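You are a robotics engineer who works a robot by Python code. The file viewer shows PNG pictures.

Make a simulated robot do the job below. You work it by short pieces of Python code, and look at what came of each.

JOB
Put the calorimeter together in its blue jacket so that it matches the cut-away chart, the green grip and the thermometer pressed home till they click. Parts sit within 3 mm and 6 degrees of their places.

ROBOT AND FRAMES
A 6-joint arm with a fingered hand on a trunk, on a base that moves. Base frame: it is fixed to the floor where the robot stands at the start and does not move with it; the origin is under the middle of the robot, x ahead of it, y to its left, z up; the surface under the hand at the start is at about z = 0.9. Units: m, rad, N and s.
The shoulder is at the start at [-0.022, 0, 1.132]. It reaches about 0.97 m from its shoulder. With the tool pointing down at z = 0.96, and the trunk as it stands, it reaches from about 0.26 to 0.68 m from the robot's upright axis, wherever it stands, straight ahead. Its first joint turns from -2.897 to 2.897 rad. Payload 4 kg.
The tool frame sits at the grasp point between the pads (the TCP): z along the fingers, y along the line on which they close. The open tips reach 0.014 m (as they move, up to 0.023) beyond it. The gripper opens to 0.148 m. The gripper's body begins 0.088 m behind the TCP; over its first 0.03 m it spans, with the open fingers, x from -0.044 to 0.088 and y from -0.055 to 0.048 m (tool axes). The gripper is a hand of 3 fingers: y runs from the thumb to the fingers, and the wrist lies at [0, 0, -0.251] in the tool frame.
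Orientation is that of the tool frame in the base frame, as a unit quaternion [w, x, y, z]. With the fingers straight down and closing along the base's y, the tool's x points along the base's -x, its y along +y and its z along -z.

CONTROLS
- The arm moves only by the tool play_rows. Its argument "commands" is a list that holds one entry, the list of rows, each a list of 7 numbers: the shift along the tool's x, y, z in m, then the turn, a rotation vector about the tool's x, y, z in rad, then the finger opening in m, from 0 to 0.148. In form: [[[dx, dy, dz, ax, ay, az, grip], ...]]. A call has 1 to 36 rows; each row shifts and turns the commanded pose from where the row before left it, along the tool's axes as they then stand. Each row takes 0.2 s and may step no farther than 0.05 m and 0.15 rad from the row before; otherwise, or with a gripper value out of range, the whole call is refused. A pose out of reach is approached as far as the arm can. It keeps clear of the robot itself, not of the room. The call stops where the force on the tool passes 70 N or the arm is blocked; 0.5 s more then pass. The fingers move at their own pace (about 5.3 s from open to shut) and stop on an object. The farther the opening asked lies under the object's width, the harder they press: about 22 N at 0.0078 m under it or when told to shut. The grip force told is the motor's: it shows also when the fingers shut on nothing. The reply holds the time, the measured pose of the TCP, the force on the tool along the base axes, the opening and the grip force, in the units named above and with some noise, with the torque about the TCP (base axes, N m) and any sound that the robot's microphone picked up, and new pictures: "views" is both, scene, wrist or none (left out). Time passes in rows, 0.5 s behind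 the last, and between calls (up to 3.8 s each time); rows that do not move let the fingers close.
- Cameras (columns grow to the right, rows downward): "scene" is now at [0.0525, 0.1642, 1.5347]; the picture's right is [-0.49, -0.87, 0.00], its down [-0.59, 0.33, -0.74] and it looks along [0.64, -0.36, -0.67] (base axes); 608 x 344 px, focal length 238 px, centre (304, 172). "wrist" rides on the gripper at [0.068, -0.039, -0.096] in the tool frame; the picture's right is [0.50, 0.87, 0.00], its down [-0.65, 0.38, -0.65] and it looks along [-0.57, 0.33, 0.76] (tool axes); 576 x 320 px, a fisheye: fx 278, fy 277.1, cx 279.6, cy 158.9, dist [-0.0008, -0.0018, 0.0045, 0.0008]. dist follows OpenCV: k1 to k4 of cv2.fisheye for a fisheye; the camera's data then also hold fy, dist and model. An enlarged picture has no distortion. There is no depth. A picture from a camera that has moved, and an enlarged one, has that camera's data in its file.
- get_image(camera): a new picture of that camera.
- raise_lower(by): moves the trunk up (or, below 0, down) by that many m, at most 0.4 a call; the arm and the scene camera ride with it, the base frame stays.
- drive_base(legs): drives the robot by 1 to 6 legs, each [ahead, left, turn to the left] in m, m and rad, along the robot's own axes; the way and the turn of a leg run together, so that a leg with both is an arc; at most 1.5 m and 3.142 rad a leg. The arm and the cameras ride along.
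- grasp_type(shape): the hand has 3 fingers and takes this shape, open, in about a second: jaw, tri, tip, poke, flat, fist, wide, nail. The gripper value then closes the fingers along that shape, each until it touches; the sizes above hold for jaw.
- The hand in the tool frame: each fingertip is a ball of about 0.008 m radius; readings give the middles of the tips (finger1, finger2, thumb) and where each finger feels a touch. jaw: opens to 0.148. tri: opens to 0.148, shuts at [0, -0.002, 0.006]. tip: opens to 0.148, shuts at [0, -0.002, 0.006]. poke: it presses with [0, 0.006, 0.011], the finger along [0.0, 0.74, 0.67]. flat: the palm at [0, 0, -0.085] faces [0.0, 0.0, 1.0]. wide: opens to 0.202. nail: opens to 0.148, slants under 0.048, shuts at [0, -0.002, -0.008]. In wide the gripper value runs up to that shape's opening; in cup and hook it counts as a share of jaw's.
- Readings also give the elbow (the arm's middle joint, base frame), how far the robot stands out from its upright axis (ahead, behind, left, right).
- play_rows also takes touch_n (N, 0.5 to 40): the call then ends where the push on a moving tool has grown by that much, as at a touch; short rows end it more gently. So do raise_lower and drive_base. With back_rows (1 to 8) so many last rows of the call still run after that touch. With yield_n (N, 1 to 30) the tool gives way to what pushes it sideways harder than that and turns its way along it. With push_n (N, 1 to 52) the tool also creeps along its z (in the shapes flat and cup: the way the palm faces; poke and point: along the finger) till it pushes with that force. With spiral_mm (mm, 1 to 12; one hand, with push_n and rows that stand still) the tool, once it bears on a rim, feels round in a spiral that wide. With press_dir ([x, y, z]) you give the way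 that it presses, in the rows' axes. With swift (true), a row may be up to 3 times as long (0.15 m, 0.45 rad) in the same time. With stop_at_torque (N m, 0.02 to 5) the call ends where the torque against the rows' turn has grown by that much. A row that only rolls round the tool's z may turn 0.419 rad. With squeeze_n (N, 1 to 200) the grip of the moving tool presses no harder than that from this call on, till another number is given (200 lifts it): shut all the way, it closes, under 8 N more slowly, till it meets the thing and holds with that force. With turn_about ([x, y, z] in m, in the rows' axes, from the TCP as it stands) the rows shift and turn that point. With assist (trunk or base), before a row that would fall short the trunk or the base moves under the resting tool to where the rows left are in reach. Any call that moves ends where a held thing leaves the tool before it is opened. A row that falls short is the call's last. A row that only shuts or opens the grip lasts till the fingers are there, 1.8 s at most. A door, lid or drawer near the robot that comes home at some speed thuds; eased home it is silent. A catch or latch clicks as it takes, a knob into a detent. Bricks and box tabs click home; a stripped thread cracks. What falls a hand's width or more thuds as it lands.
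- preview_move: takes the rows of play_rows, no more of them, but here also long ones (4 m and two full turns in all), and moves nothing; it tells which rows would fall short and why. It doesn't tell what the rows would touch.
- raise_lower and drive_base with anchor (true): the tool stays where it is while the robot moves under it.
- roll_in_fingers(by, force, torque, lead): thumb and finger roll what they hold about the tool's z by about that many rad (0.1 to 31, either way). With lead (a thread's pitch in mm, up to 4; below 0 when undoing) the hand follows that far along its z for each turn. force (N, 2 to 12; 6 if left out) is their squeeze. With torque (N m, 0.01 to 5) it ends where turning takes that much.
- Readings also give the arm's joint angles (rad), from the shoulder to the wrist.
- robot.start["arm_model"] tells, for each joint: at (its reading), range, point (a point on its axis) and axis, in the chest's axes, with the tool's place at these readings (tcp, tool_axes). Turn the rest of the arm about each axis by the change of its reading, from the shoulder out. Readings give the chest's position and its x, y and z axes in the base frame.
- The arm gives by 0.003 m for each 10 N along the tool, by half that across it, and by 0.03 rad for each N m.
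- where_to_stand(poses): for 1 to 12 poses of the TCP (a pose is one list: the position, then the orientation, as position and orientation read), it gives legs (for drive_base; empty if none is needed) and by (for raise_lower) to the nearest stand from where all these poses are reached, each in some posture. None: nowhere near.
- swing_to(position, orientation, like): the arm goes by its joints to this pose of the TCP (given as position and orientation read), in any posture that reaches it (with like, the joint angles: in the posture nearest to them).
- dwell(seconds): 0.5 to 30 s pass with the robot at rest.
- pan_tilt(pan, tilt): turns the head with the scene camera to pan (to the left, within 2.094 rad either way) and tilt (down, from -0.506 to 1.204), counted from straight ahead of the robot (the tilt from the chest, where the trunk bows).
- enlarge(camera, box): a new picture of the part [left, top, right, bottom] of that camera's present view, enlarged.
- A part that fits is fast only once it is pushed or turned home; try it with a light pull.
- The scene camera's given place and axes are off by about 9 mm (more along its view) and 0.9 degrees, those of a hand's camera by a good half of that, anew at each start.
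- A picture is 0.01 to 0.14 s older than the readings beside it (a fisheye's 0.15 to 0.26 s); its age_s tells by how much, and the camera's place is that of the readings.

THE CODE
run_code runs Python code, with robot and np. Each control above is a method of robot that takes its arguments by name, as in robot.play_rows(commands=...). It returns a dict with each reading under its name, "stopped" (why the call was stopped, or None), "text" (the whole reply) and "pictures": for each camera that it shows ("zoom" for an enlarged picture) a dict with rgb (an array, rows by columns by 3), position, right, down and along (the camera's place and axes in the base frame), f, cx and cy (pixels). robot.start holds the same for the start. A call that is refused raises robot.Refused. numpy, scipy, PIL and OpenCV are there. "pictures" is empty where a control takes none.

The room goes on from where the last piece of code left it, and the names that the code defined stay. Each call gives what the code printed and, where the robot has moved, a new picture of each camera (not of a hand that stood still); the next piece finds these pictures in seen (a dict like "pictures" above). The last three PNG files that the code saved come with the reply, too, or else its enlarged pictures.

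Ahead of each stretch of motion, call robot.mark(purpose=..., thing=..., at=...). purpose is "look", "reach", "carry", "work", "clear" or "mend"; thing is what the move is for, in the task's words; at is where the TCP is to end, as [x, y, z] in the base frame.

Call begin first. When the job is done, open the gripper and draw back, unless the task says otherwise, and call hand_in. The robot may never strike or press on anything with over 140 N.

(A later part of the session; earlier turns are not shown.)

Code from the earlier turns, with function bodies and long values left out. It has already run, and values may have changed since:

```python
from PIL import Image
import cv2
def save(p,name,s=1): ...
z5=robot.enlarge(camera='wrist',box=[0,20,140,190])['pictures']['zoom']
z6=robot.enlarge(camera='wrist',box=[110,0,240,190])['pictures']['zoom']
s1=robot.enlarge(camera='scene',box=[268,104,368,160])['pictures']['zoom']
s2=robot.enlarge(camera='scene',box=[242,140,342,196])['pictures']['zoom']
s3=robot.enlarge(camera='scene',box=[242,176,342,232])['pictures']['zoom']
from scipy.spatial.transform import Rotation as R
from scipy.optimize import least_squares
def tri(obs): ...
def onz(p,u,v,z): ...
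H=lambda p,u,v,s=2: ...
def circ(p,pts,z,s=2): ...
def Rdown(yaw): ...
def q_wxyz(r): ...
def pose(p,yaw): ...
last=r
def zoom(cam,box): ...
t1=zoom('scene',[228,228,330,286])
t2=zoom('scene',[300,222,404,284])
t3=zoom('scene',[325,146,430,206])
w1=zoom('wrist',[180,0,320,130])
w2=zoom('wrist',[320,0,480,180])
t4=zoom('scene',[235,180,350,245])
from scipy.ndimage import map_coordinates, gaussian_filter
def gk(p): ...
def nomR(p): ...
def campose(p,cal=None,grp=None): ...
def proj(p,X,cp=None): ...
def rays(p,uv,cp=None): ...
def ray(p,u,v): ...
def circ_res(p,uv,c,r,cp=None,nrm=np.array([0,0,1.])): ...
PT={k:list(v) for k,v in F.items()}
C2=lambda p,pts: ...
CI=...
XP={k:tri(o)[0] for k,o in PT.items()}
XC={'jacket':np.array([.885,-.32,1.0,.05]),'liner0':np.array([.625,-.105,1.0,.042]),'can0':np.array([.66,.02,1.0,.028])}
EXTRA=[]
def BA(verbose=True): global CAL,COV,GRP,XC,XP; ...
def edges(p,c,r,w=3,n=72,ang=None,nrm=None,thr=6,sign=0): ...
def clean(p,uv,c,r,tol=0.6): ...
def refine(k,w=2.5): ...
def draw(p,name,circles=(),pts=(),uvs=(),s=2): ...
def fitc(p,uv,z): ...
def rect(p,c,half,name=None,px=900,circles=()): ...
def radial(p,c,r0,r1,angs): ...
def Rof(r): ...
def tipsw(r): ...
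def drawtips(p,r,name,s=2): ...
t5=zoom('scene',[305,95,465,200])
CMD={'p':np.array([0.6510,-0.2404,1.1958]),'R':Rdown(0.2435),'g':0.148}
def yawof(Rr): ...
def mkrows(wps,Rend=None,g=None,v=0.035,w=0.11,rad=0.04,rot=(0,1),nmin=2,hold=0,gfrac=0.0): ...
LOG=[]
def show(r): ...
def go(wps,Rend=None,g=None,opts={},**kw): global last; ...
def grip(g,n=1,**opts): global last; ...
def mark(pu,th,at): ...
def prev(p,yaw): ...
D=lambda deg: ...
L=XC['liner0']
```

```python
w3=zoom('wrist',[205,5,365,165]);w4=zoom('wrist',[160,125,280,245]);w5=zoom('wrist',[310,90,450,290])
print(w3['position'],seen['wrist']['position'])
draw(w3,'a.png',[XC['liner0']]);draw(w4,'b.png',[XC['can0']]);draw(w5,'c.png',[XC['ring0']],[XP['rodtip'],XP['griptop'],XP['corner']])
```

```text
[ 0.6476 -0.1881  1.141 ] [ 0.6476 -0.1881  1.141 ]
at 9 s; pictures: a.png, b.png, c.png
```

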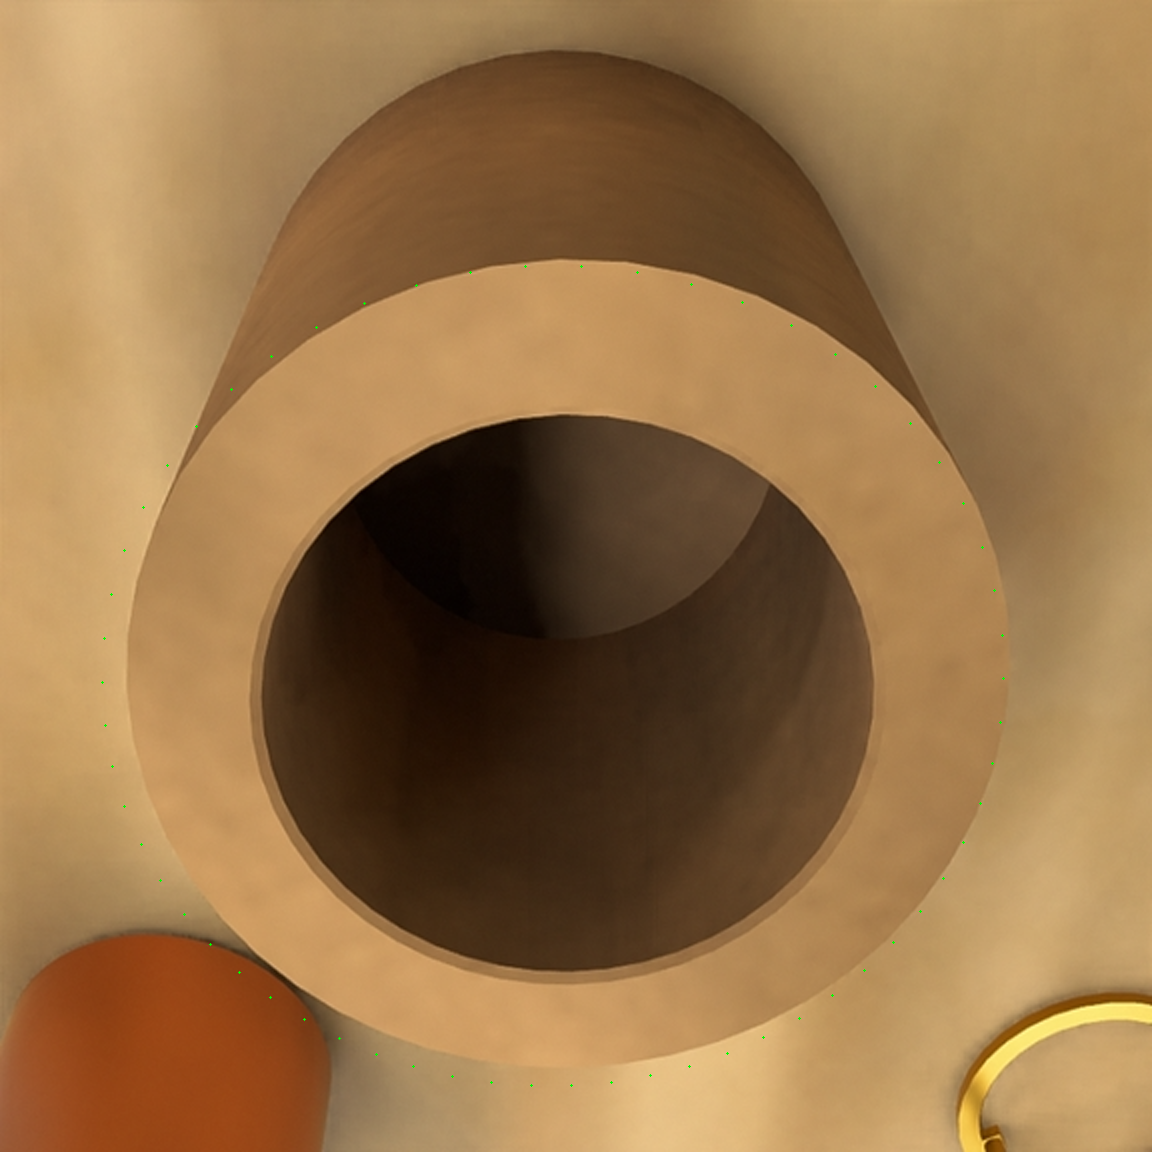

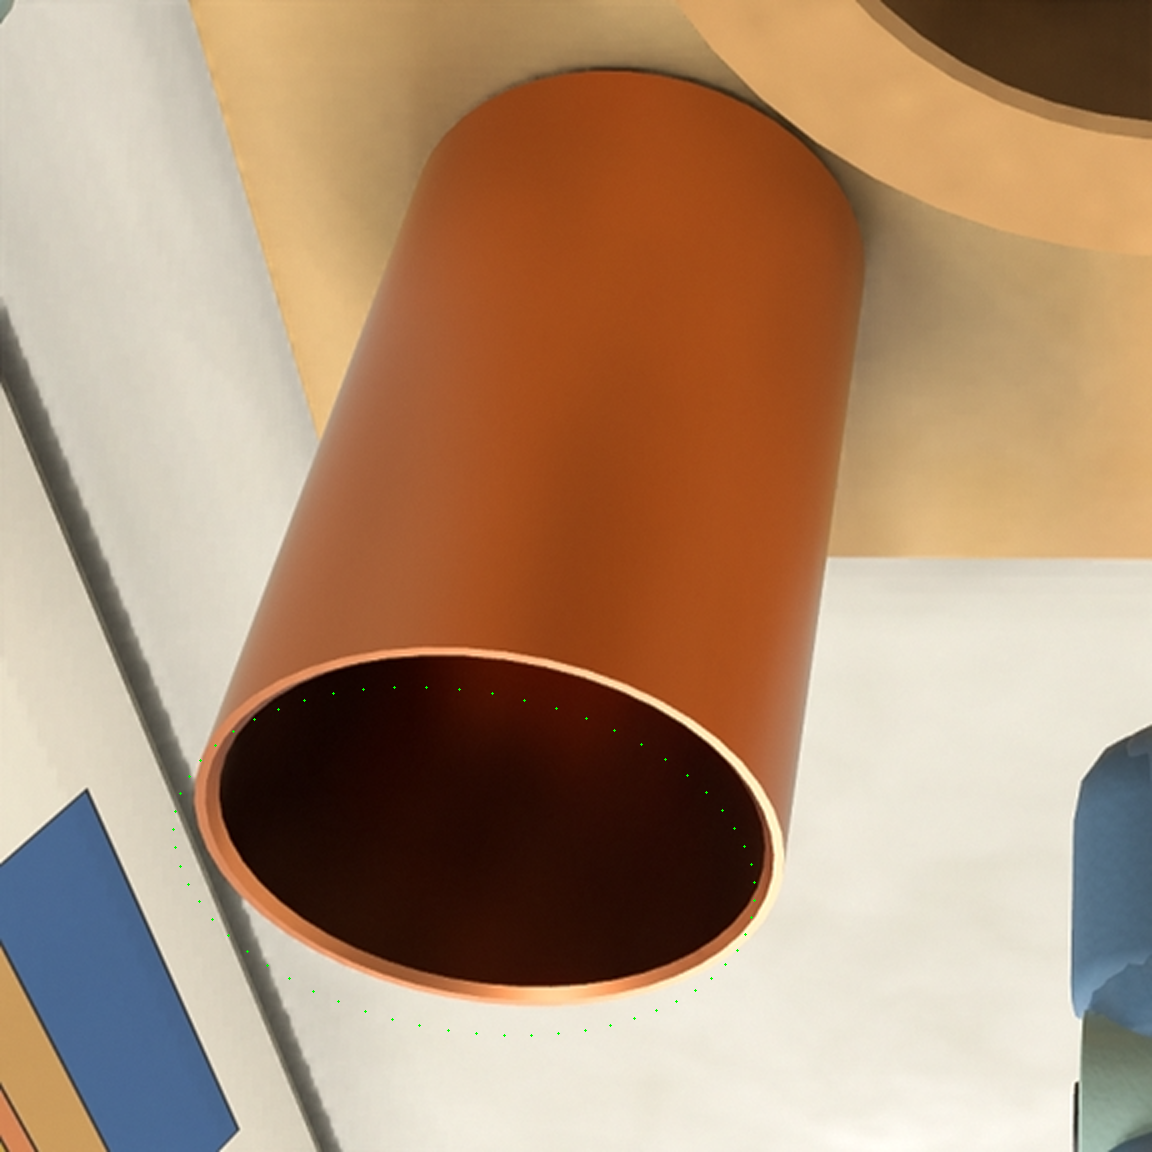

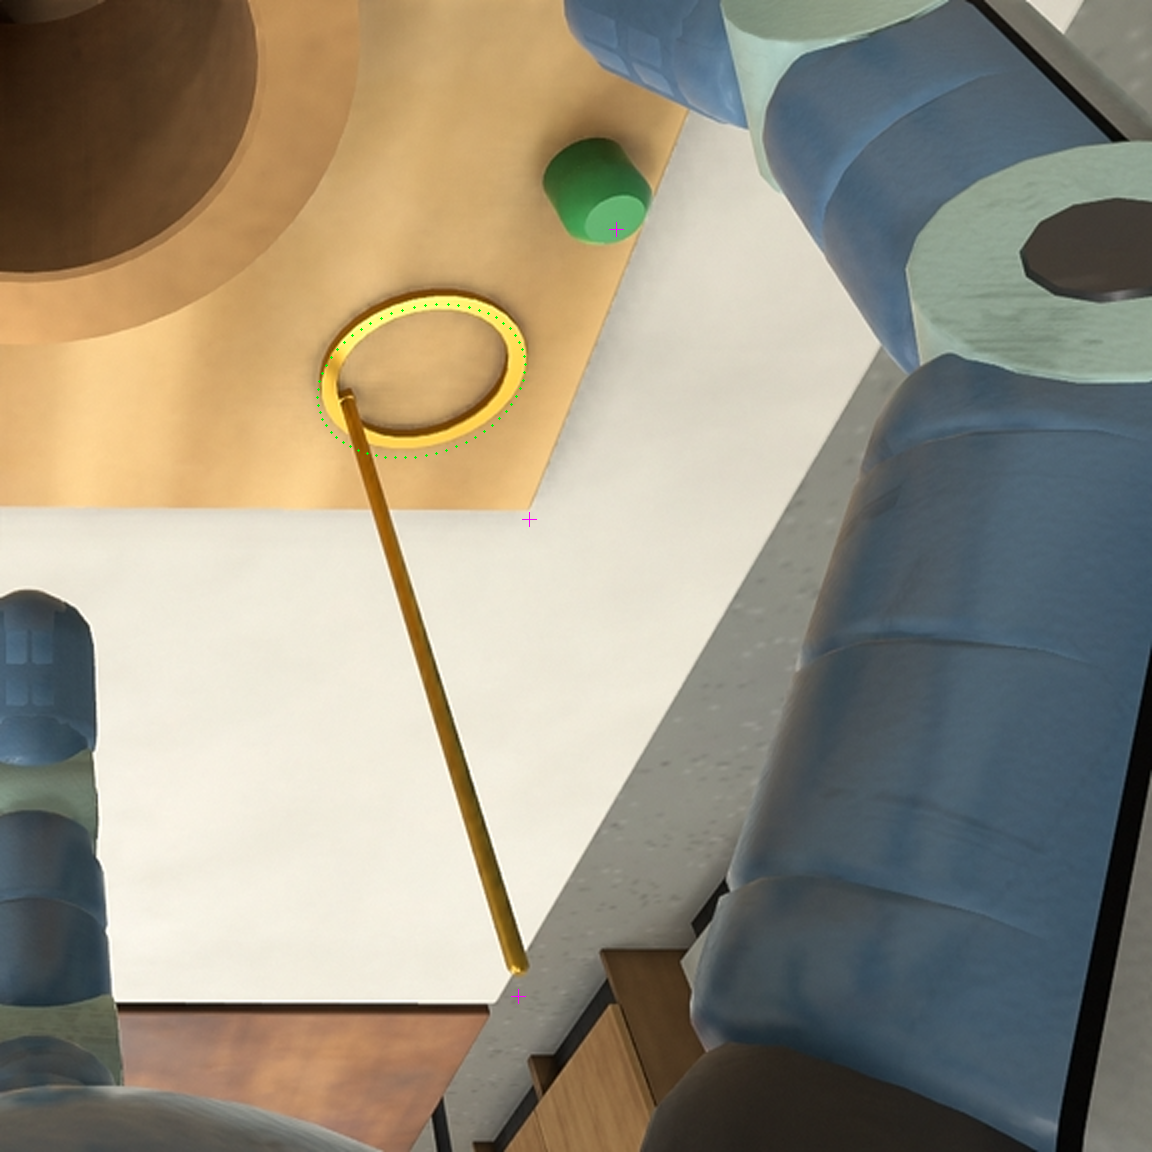

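```python
print(w3['age_s'])
last=robot.dwell(seconds=0.5);show(last)
w3=zoom('wrist',[205,5,365,165]);w4=zoom('wrist',[160,125,280,245]);w5=zoom('wrist',[310,90,450,290])
print(w3['position'],w4['position'],w3['along'])
draw(w4,'b.png',[XC['can0']]);draw(w5,'c.png',[XC['ring0']],[XP['rodtip'],XP['griptop'],XP['corner']])
```

```text
0.238
t: 9.6
position: [0.6294, -0.1111, 1.0439]
orientation: [-0.001, -0.607, 0.795, 0.0]
wrist_force: [0.3, 0.2, -0.1]
mean force: [-0.2, -0.08, -0.06]
torque: [0.01, 0.01, -0.04]
gripper_width: 0.1087
finger_force: 0.0
fingertips: [[0.055, 0.0319, 0.0061], [-0.0551, 0.0318, 0.0053], [0.0001, -0.0635, 0.0067]]
joint angles: [-0.478, 0.309, 0.0, 1.744, -0.072, 0.979, -2.117]
trunk travel left (down, up): [-0.281, 0.036]
cmd [ 0.6287 -0.1108  1.045 ] err [ 0.0007 -0.0003 -0.0011] rot err [-0.0012  0.0016 -0.0048] stopped None
[ 0.6475 -0.1882  1.1414] [ 0.6475 -0.1882  1.1414] [-0.1666  0.6294 -0.759 ]
at 10 s; pictures: scene, wrist, b.png, c.png
```

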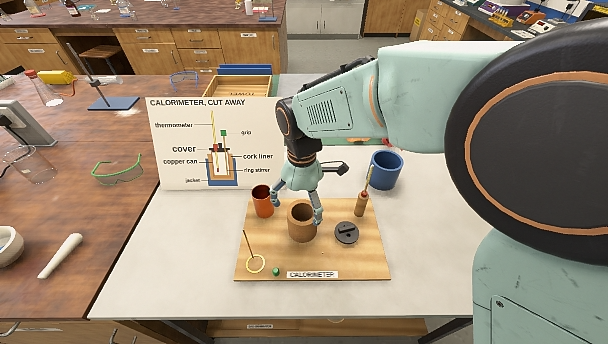

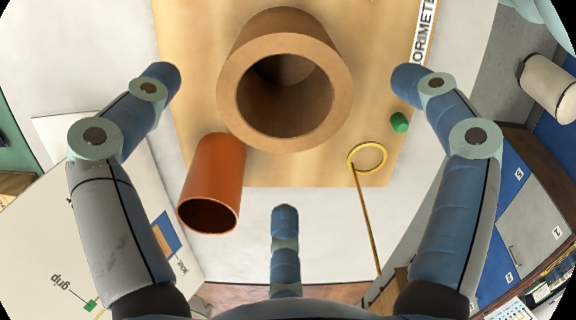

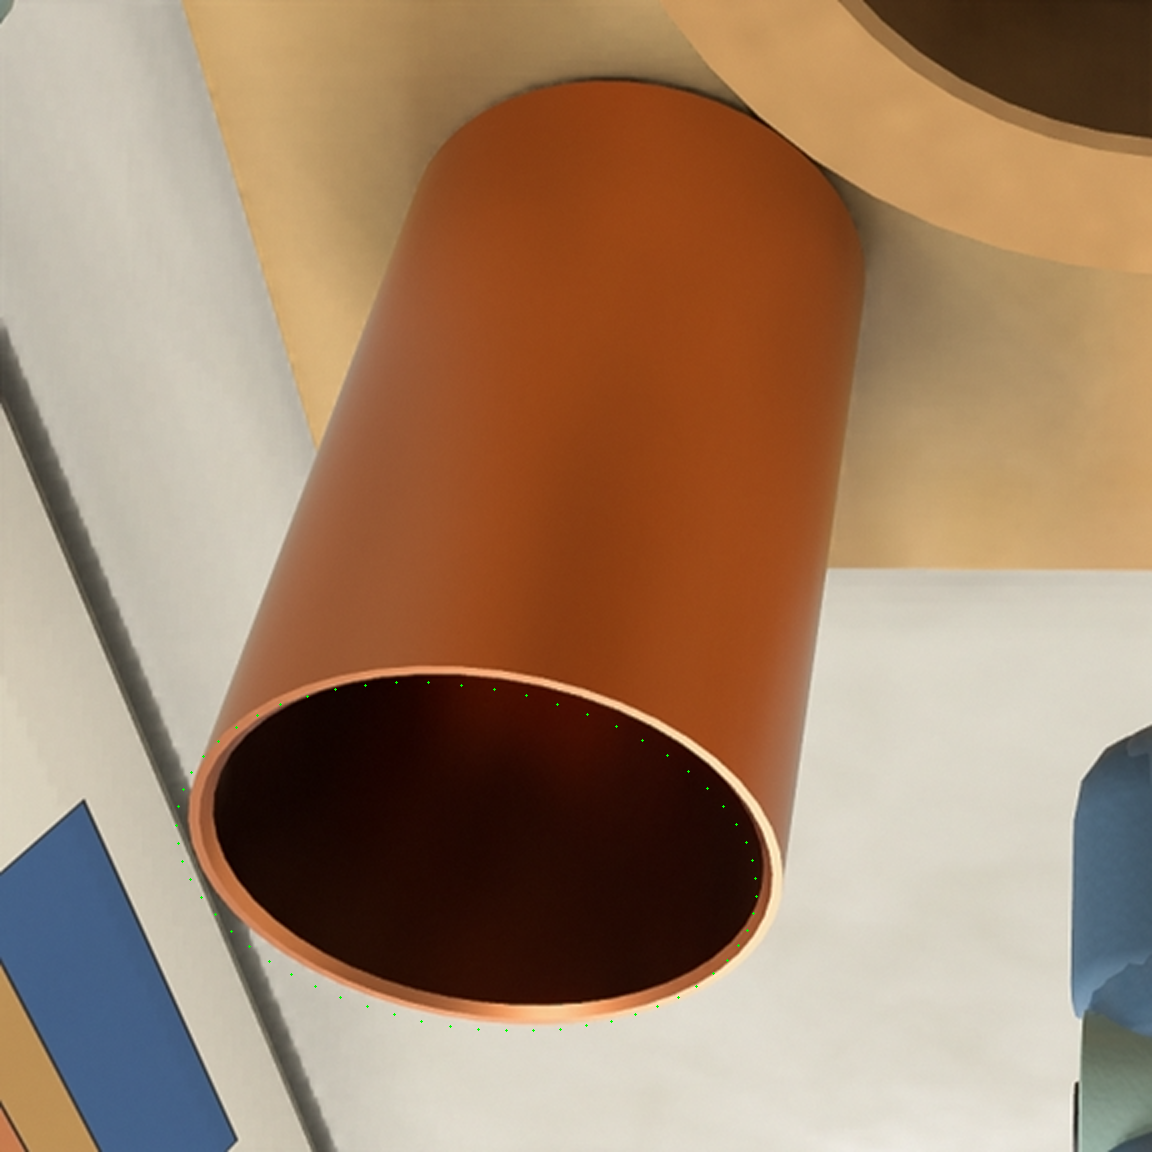

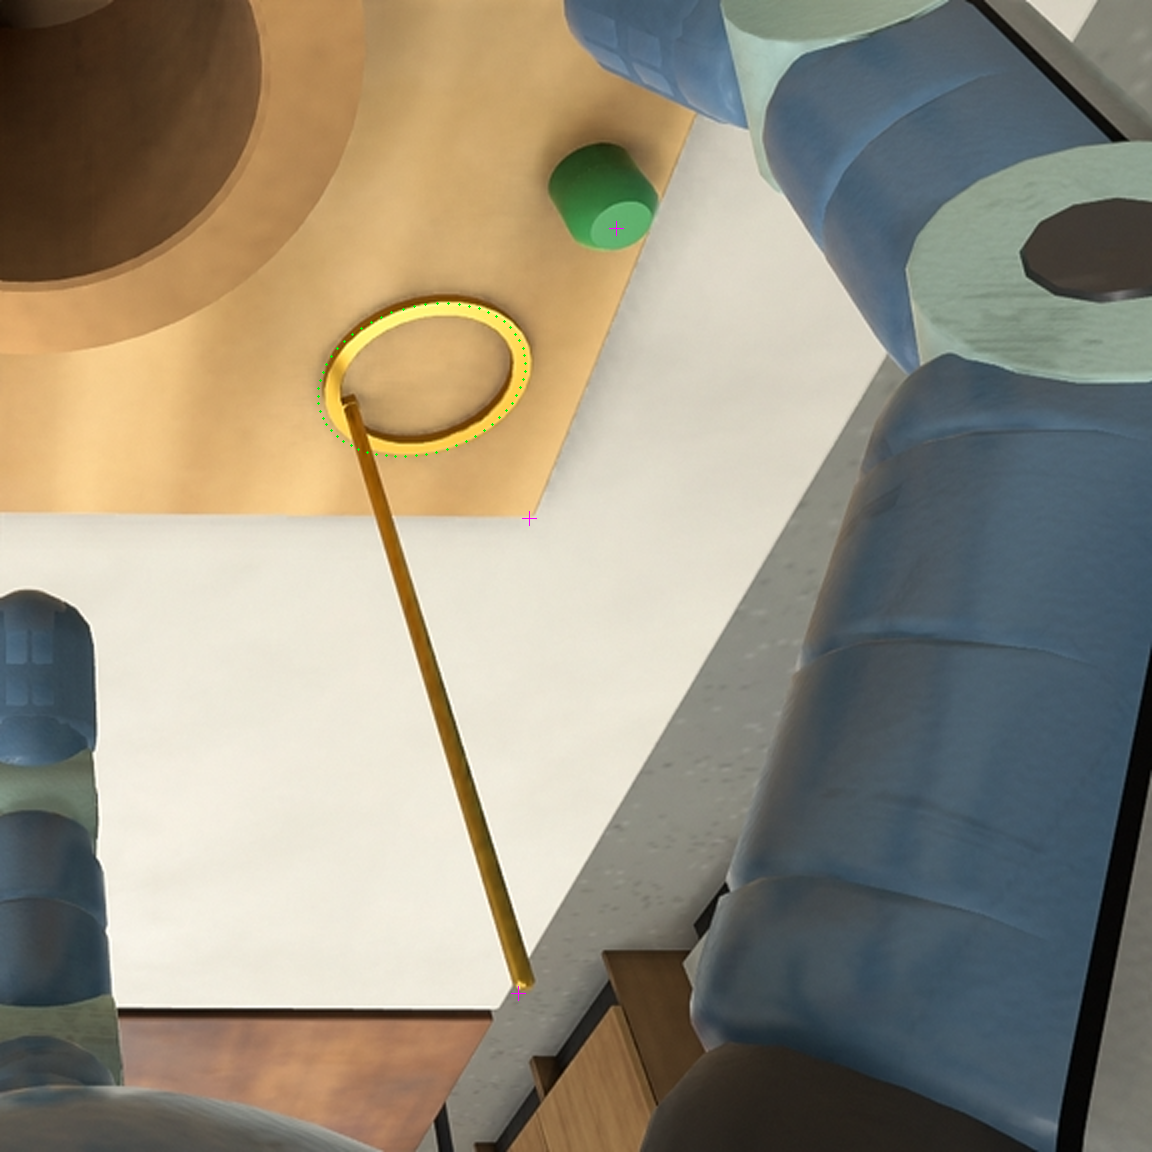

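```python
def addc(k,p,pts=None,w=3,z=None):
    c=XC[k] if k in XC else None
    if pts is not None: c=fitc(*C2(p,pts),c[2] if z is None else z)
    if k not in XC: XC[k]=c;CI[k]=[]
    uv=clean(p,edges(p,c[:3],c[3],w),c[:3],c[3],1.0);CI[k].append((p,uv));print(k,len(uv))
PT['rodtip'].append(H(w5,524,987));PT['griptop'].append(H(w5,621,225));PT['corner'].append(H(w5,533,517))
CI['can0'].append(C2(w4,[(189,815),(250,710),(425,666),(640,718),(781,875),(700,990),(540,1025),(300,963)]))
BA(False);refine('can0');addc('liner0',w3,w=5);BA()
```

```text
can0 [50, 64, 58, 61, 38]
liner0 46
scene [-0.004   0.0042 -0.0034  0.0009  0.0002  0.0002] +- [0.001  0.001  0.0013 0.001  0.0014 0.0013]
wrist [-0.0035  0.0026 -0.007  -0.0016 -0.0027 -0.0022] +- [0.0005 0.0008 0.001  0.0011 0.0011 0.0012]
grp rms 0.44
rodtip [ 0.5141 -0.0036  1.0525] +- [0.0004 0.0004 0.0011] 0.65
griptop [ 0.4906 -0.0768  0.9257] +- [0.0005 0.0005 0.0011] 0.47
peg [ 0.5712 -0.1831  0.9127] +- [0.0006 0.0005 0.0011] 0.7
corner [0.4474 0.0228 0.9066] +- [0.0005 0.0005 0.0011] 0.65
thtip [ 0.7267 -0.2675  1.1159] +- [0.0007 0.0005 0.0011] 0.89
l1 [ 0.5003 -0.1027  0.9078] +- [0.0005 0.0005 0.001 ] 0.24
l2 [ 0.4847 -0.1066  0.9076] +- [0.0005 0.0005 0.0011] 0.65
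l3 [ 0.517  -0.2333  0.9077] +- [0.0006 0.0006 0.0011] 0.36
l4 [ 0.5324 -0.2295  0.9076] +- [0.0007 0.0006 0.0011] 0.65
bighole [ 0.6334 -0.2447  0.923 ] +- [0.0006 0.0005 0.0011] 0.29
smallhole [ 0.6607 -0.2297  0.923 ] +- [0.0006 0.0005 0.0012] 0.18
corner2 [ 0.5455 -0.3646  0.9071] +- [0.0008 0.0008 0.0011] 0.32
corner3 [ 0.7963 -0.3014  0.9075] +- [0.0009 0.0007 0.0012] 0.33
corner4 [0.6984 0.0864 0.9073] +- [0.0008 0.0006 0.0012] 0.83
jacket [ 0.895  -0.333   0.9969  0.051 ] +- [0.001  0.0008 0.0012 0.0001] 0.1
liner0 [ 0.6281 -0.1122  0.9999  0.0423] +- [0.0004 0.0004 0.0011 0.0001] 0.19
can0 [0.6656 0.0177 1.0021 0.0283] +- [0.0004 0.0004 0.0011 0.0001] 0.45
cover0 [ 0.644  -0.2388  0.9227  0.035 ] +- [0.0006 0.0005 0.0011 0.0001] 0.11
ring0 [ 0.5002 -0.0165  0.9103  0.0246] +- [0.0005 0.0004 0.0011 0.0001] 0.75
collar0 [ 0.7261 -0.2676  1.0096  0.0086] +- [0.0007 0.0006 0.0012 0.0001] 1.17
holder [ 0.7266 -0.2676  0.9962  0.0151] +- [0.0007 0.0006 0.0012 0.0001] 0.28
ex 0 [-0.4445]
at 10 s; pictures: none, as the robot has not moved
```

```python
def off(): return np.array(last['position'])-CMD['p']
L=XC['liner0']
mark('reach','cork liner',[L[0],L[1],0.9985])
go([np.array([L[0],L[1],0.9985])-off()],g=0.104,v=0.02)
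grip(0.07,squeeze_n=12);
```

```text
5 rows
t: 10.9
position: [0.6274, -0.1149, 1.0004]
orientation: [-0.001, -0.607, 0.795, -0.001]
wrist_force: [0.4, 0.1, 0.1]
torque: [0.01, 0.0, 0.01]
gripper_width: 0.103
finger_force: 0.0
fingertips: [[0.0507, 0.0296, 0.0072], [-0.0511, 0.0297, 0.0063], [-0.0004, -0.0593, 0.0055]]
joint angles: [-0.471, 0.368, 0.0, 1.799, -0.077, 0.864, -2.115]
joints allow a turn about the tool's z of: [5.061, -0.873]
trunk travel left (down, up): [-0.281, 0.036]
cmd [ 0.6274 -0.1119  0.9996] err [-0.     -0.003   0.0008] rot err [-0.0028  0.0004 -0.0048] stopped None
t: 12.2
position: [0.6274, -0.1149, 1.0006]
orientation: [-0.001, -0.607, 0.795, 0.0]
wrist_force: [-0.5, -0.5, -0.1]
mean force: [-0.04, -0.09, -0.14]
torque: [0.03, 0.01, -0.03]
gripper_width: 0.0784
finger_force: 12.5
fingertips: [[0.0372, 0.0213, 0.0058], [-0.0419, 0.0252, 0.0056], [0.0, -0.0489, 0.0063]]
touch: [[0.0316, 0.0192, 0.0056], [-0.0379, 0.021, 0.006], [0.0001, -0.0433, 0.0058]]
joint angles: [-0.471, 0.368, 0.0, 1.801, -0.077, 0.864, -2.115]
joints allow a turn about the tool's z of: [5.061, -0.873]
trunk travel left (down, up): [-0.281, 0.036]
cmd [ 0.6274 -0.1119  0.9996] err [-0.    -0.003  0.001] rot err [-0.0012  0.0016 -0.0048] stopped None
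at 12 s; pictures: scene, wrist
```

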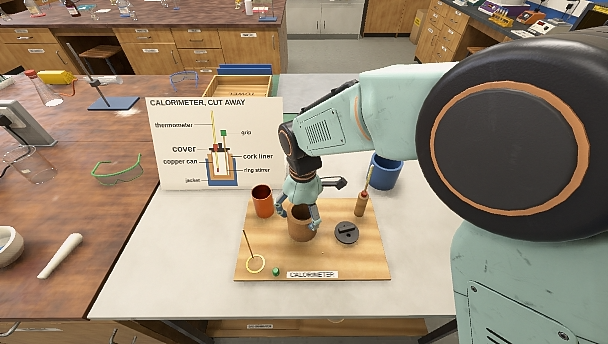

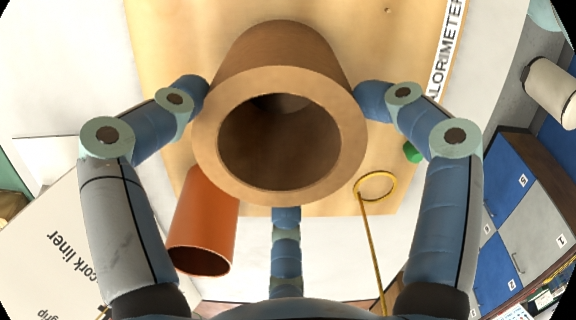

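```python
def fit3(p,uv,r,c0,nrm=np.array([0,0,1.])):
    s=least_squares(lambda x:circ_res(p,uv,x,r,nrm=nrm),c0,loss='cauchy',f_scale=.5,x_scale=.001)
    return s.x,np.median(np.abs(s.fun))
def track(p,c,r,ws=(10,4,2.5),**kw):
    c=np.array(c[:3],float)
    for w in ws:
        uv=edges(p,c,r,w,**kw);c,e=fit3(p,uv,r,c)
    return c,e,uv
def intool(X,r=None): r=r or last;return Rof(r).inv().apply(np.array(X)-r['position'])
w6=zoom('wrist',[175,10,385,220])
c,e,uv=track(w6,L,L[3]);print(c,e,len(uv),intool(c))
draw(w6,'a.png',[np.r_[c,L[3]],np.r_[c-[0,0,.091],L[3]]],uvs=uv)
t6=zoom('scene',[250,185,360,247]);drawtips(t6,last,'b.png')
print(last['chest position'],t6['position'],t3['position'],last['robot x, y, heading'])
```

```text
[ 0.6306 -0.1121  0.9992] 0.4854019219264907 70 [-0.0035 -0.0024  0.0014]
[0.2208, -0.4371, 1.1356] [ 0.2803 -0.2065  1.5292] [ 0.2803 -0.2066  1.5292] [0.2698, -0.4252, 0.246]
at 12 s; pictures: a.png, b.png
```

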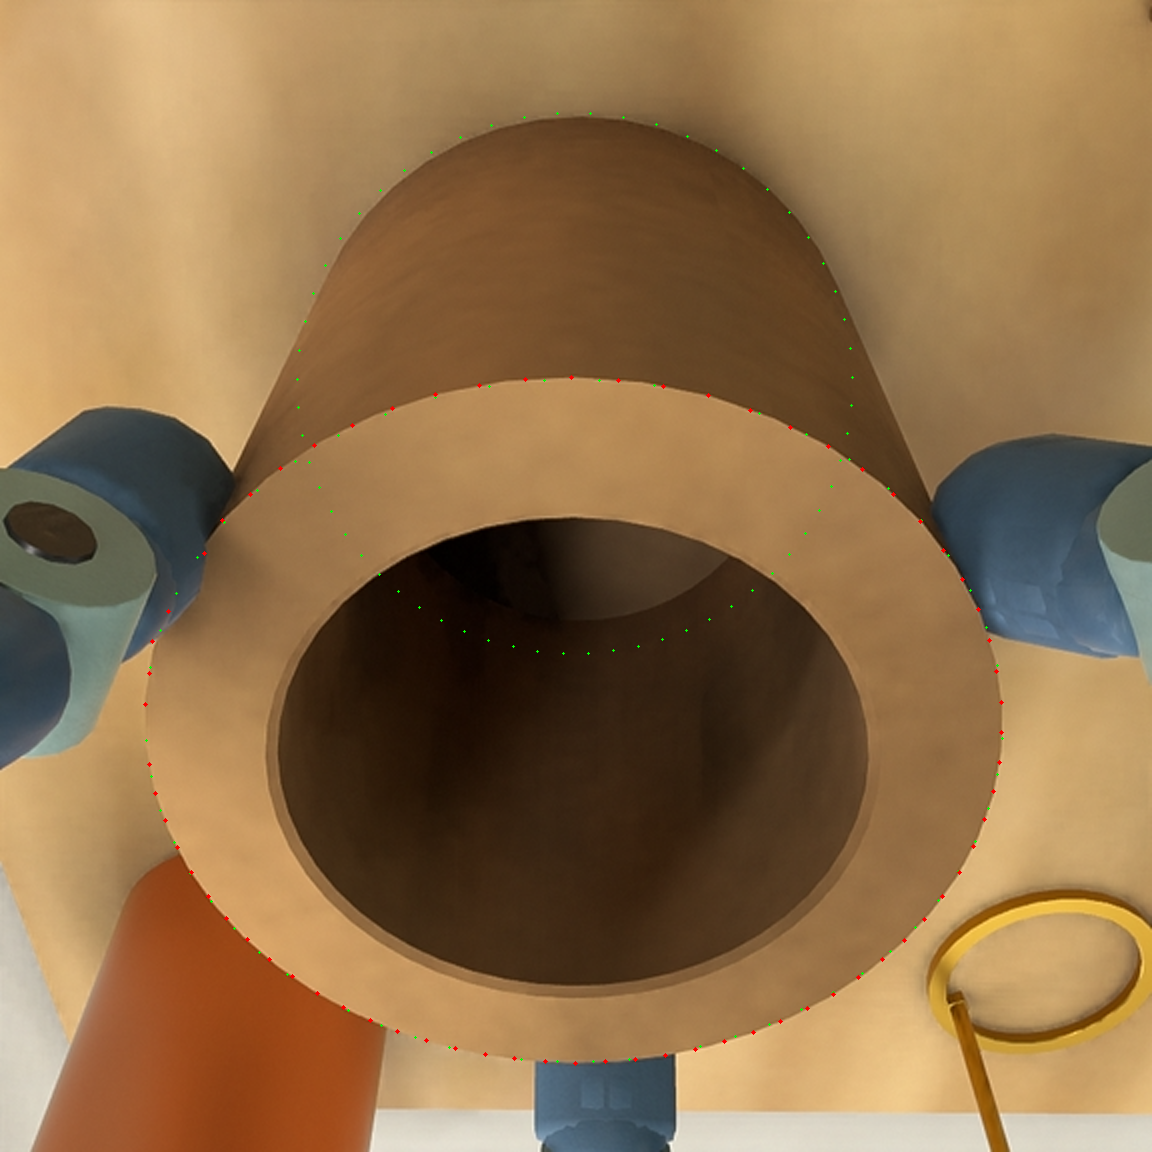

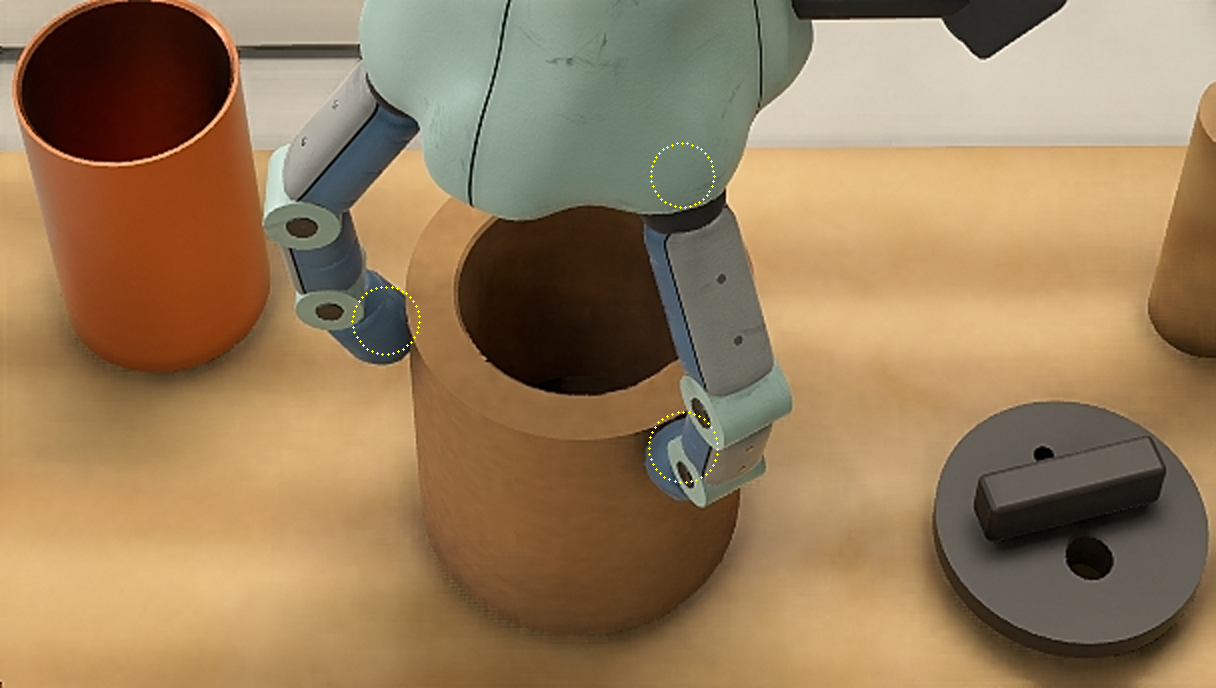

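```python
print('chart corner',onz(*H(t4,530,100),0.9))
hold=intool(c);J=XC['jacket']
def sync(): CMD['p']=np.array(last['position'])
sync()
Rt=D(75);tg=np.array([J[0],J[1],J[2]+0.092+0.016])-Rt.apply(hold)
mark('carry','cork liner',tg-[0,0,.091])
go([CMD['p']+[0,0,0.11],[0.815,-0.195,1.125],tg+[0,0,.018],tg],Rt,v=0.03,rad=[.06,.08,.015],hold=2)
t7=zoom('scene',[335,135,440,195]);w7=zoom('wrist',[175,0,385,220])
draw(t7,'a.png',[J]);draw(w7,'b.png',[J])
```

```text
chart corner [ 0.7705 -0.0148  0.9   ]
20 rows
t: 14.0
position: [0.7144, -0.1488, 1.1149]
orientation: [-0.002, -0.607, 0.794, 0.002]
wrist_force: [-0.6, 0.9, 0.2]
torque: [0.01, 0.03, 0.01]
gripper_width: 0.0692
finger_force: 0.1
fingertips: [[0.0372, 0.0213, 0.0058], [-0.0361, 0.0217, 0.0061], [0.0, -0.0422, 0.0054]]
joint angles: [-0.323, 0.358, 0.0, 1.435, -0.04, 1.234, -2.299]
joints allow a turn about the tool's z of: [5.236, -0.698]
trunk travel left (down, up): [-0.281, 0.036]
heard: thud
stopped in row 8: the held thing left the tool; the commanded pose is now the measured one
cmd [ 0.8918 -0.3358  1.1063] err [-0.1774  0.187   0.0086] rot err [ 0.0007  0.0056 -0.0036] stopped stopped in row 8: the held thing left the tool; the commanded pose is now the measured one
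at 14 s; pictures: scene, wrist, a.png, b.png
```

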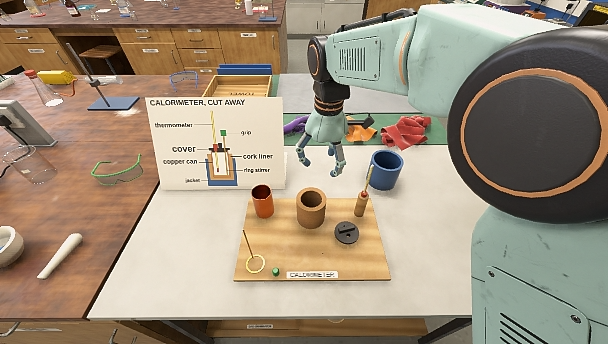

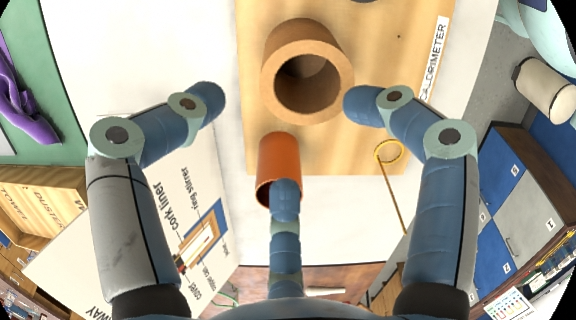

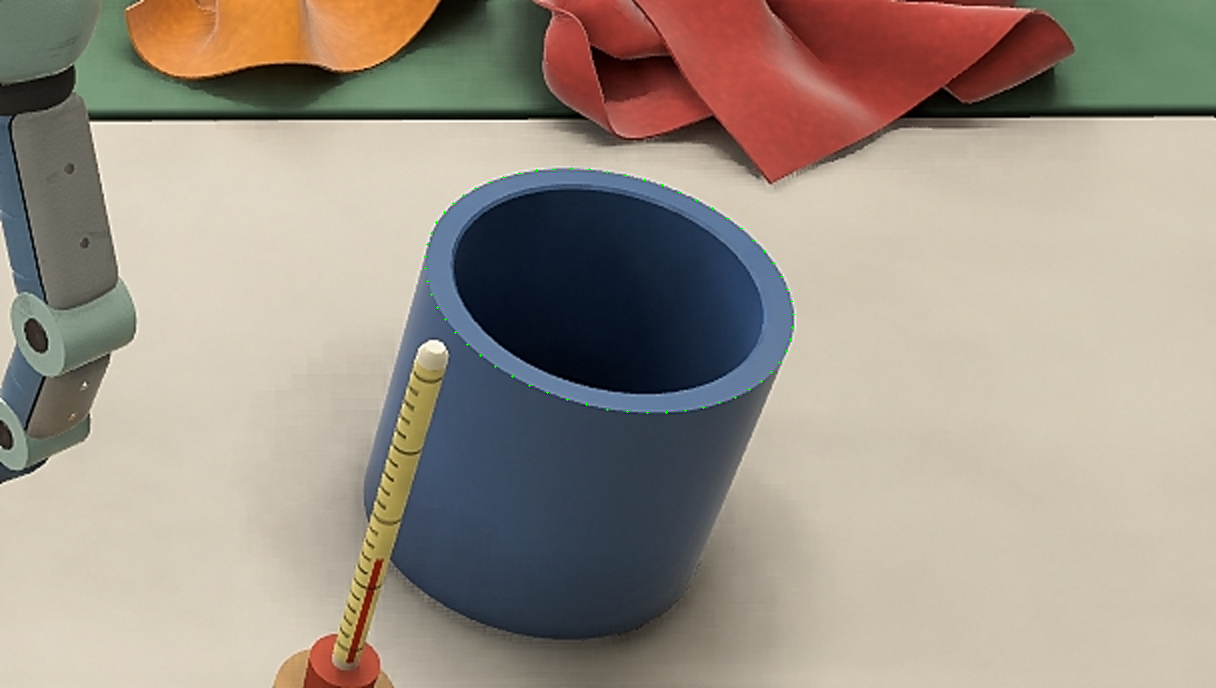

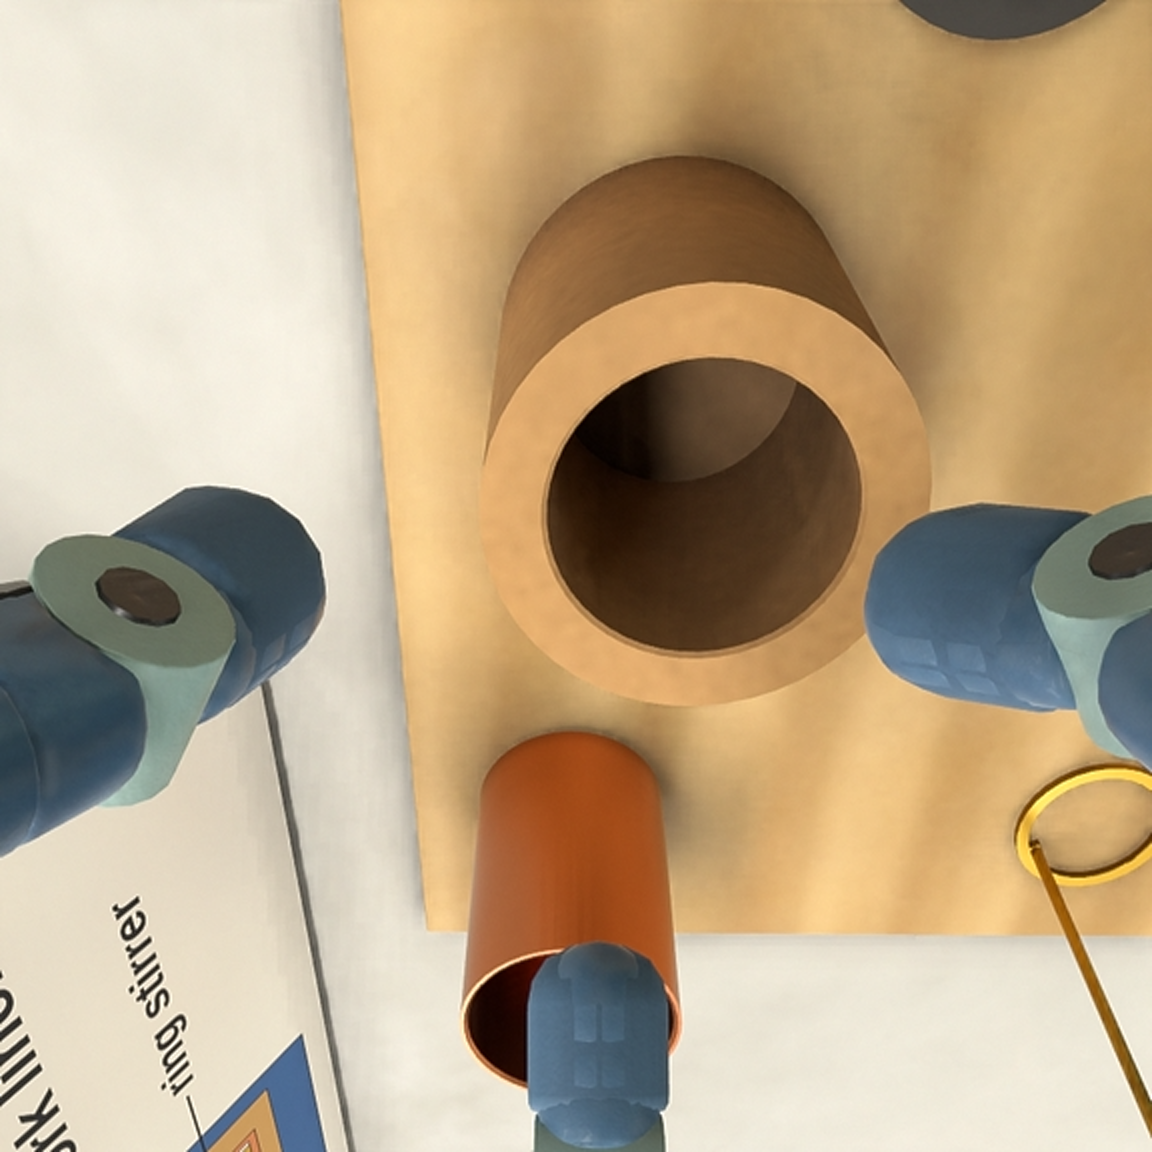

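```python
st=robot.start
Rt0=R.from_matrix(np.array(st['chest axes']).T@np.array(st['arm_model']['tool_axes']).T)
W0=dict(st['pictures']['wrist']);RCT=Rt0.inv()*R.from_matrix(nomR(W0));print(Rt0.as_quat())
def Rfine(p): return R.from_matrix(nomR(p))*RCT.inv()
CMD['p']=np.array(last['position']);CMD['R']=Rfine(w7)
def go(wps,Rend=None,g=None,opts={},**kw):
    global last
    rows,new=mkrows(wps,Rend,g,**kw)
    pv=robot.preview_move(commands=[rows])['text']
    assert pv.startswith('every row'),pv
    last=robot.play_rows(commands=[rows],views='wrist',**opts);CMD.update(new);LOG.append(last)
    if 'now the measured' in last['text']:
        CMD['p']=np.array(last['position']);CMD['R']=Rfine(last['pictures']['wrist'])
    print(len(rows),'rows');show(last)
    return last
def rest(s=0.5,quiet=False):
    global last
    last=robot.dwell(seconds=s);LOG.append(last)
    if not quiet: show(last)
    return last
rest()
w8=zoom('wrist',[235,5,375,145]);t8=zoom('scene',[260,178,360,236])
c1=fitc(*C2(w7,[(481,510),(560,340),(725,282),(880,350),(931,470),(700,706),(540,640)]),1.0);print(c1)
XC['liner1']=c1;CI['liner1']=[]
for p in (w8,t8):
    c,e,uv=track(p,c1,L[3],ws=(5,3));print(c,e);CI['liner1'].append((p,uv))
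w9=zoom('wrist',[345,0,465,180])
draw(w8,'a.png',[np.r_[c,L[3]]]);draw(w9,'b.png',[XC['ring0']],[XP[k] for k in ('peg','l3','l4','corner')])
```

```text
[-0.0001  1.     -0.      0.0003]
t: 14.6
position: [0.7142, -0.1487, 1.1149]
orientation: [-0.002, -0.607, 0.794, 0.001]
wrist_force: [-0.4, 0.3, 0.3]
mean force: [0.26, 0.11, 0.11]
torque: [0.0, -0.03, 0.01]
gripper_width: 0.0697
finger_force: 0.0
fingertips: [[0.0372, 0.0213, 0.0058], [-0.0371, 0.0215, 0.0063], [0.0, -0.0422, 0.0054]]
joint angles: [-0.323, 0.358, 0.0, 1.435, -0.04, 1.234, -2.299]
trunk travel left (down, up): [-0.281, 0.036]
cmd [ 0.7144 -0.1488  1.1149] err [-0.0002  0.0001  0.    ] rot err [-0.0014  0.     -0.0016] stopped None
[ 0.6862 -0.1307  1.      0.0419]
[ 0.6861 -0.1304  0.9992] 0.9271485921912106
[ 0.6892 -0.1316  0.9981] 1.5980577677778767
at 15 s; pictures: scene, wrist, a.png, b.png
```

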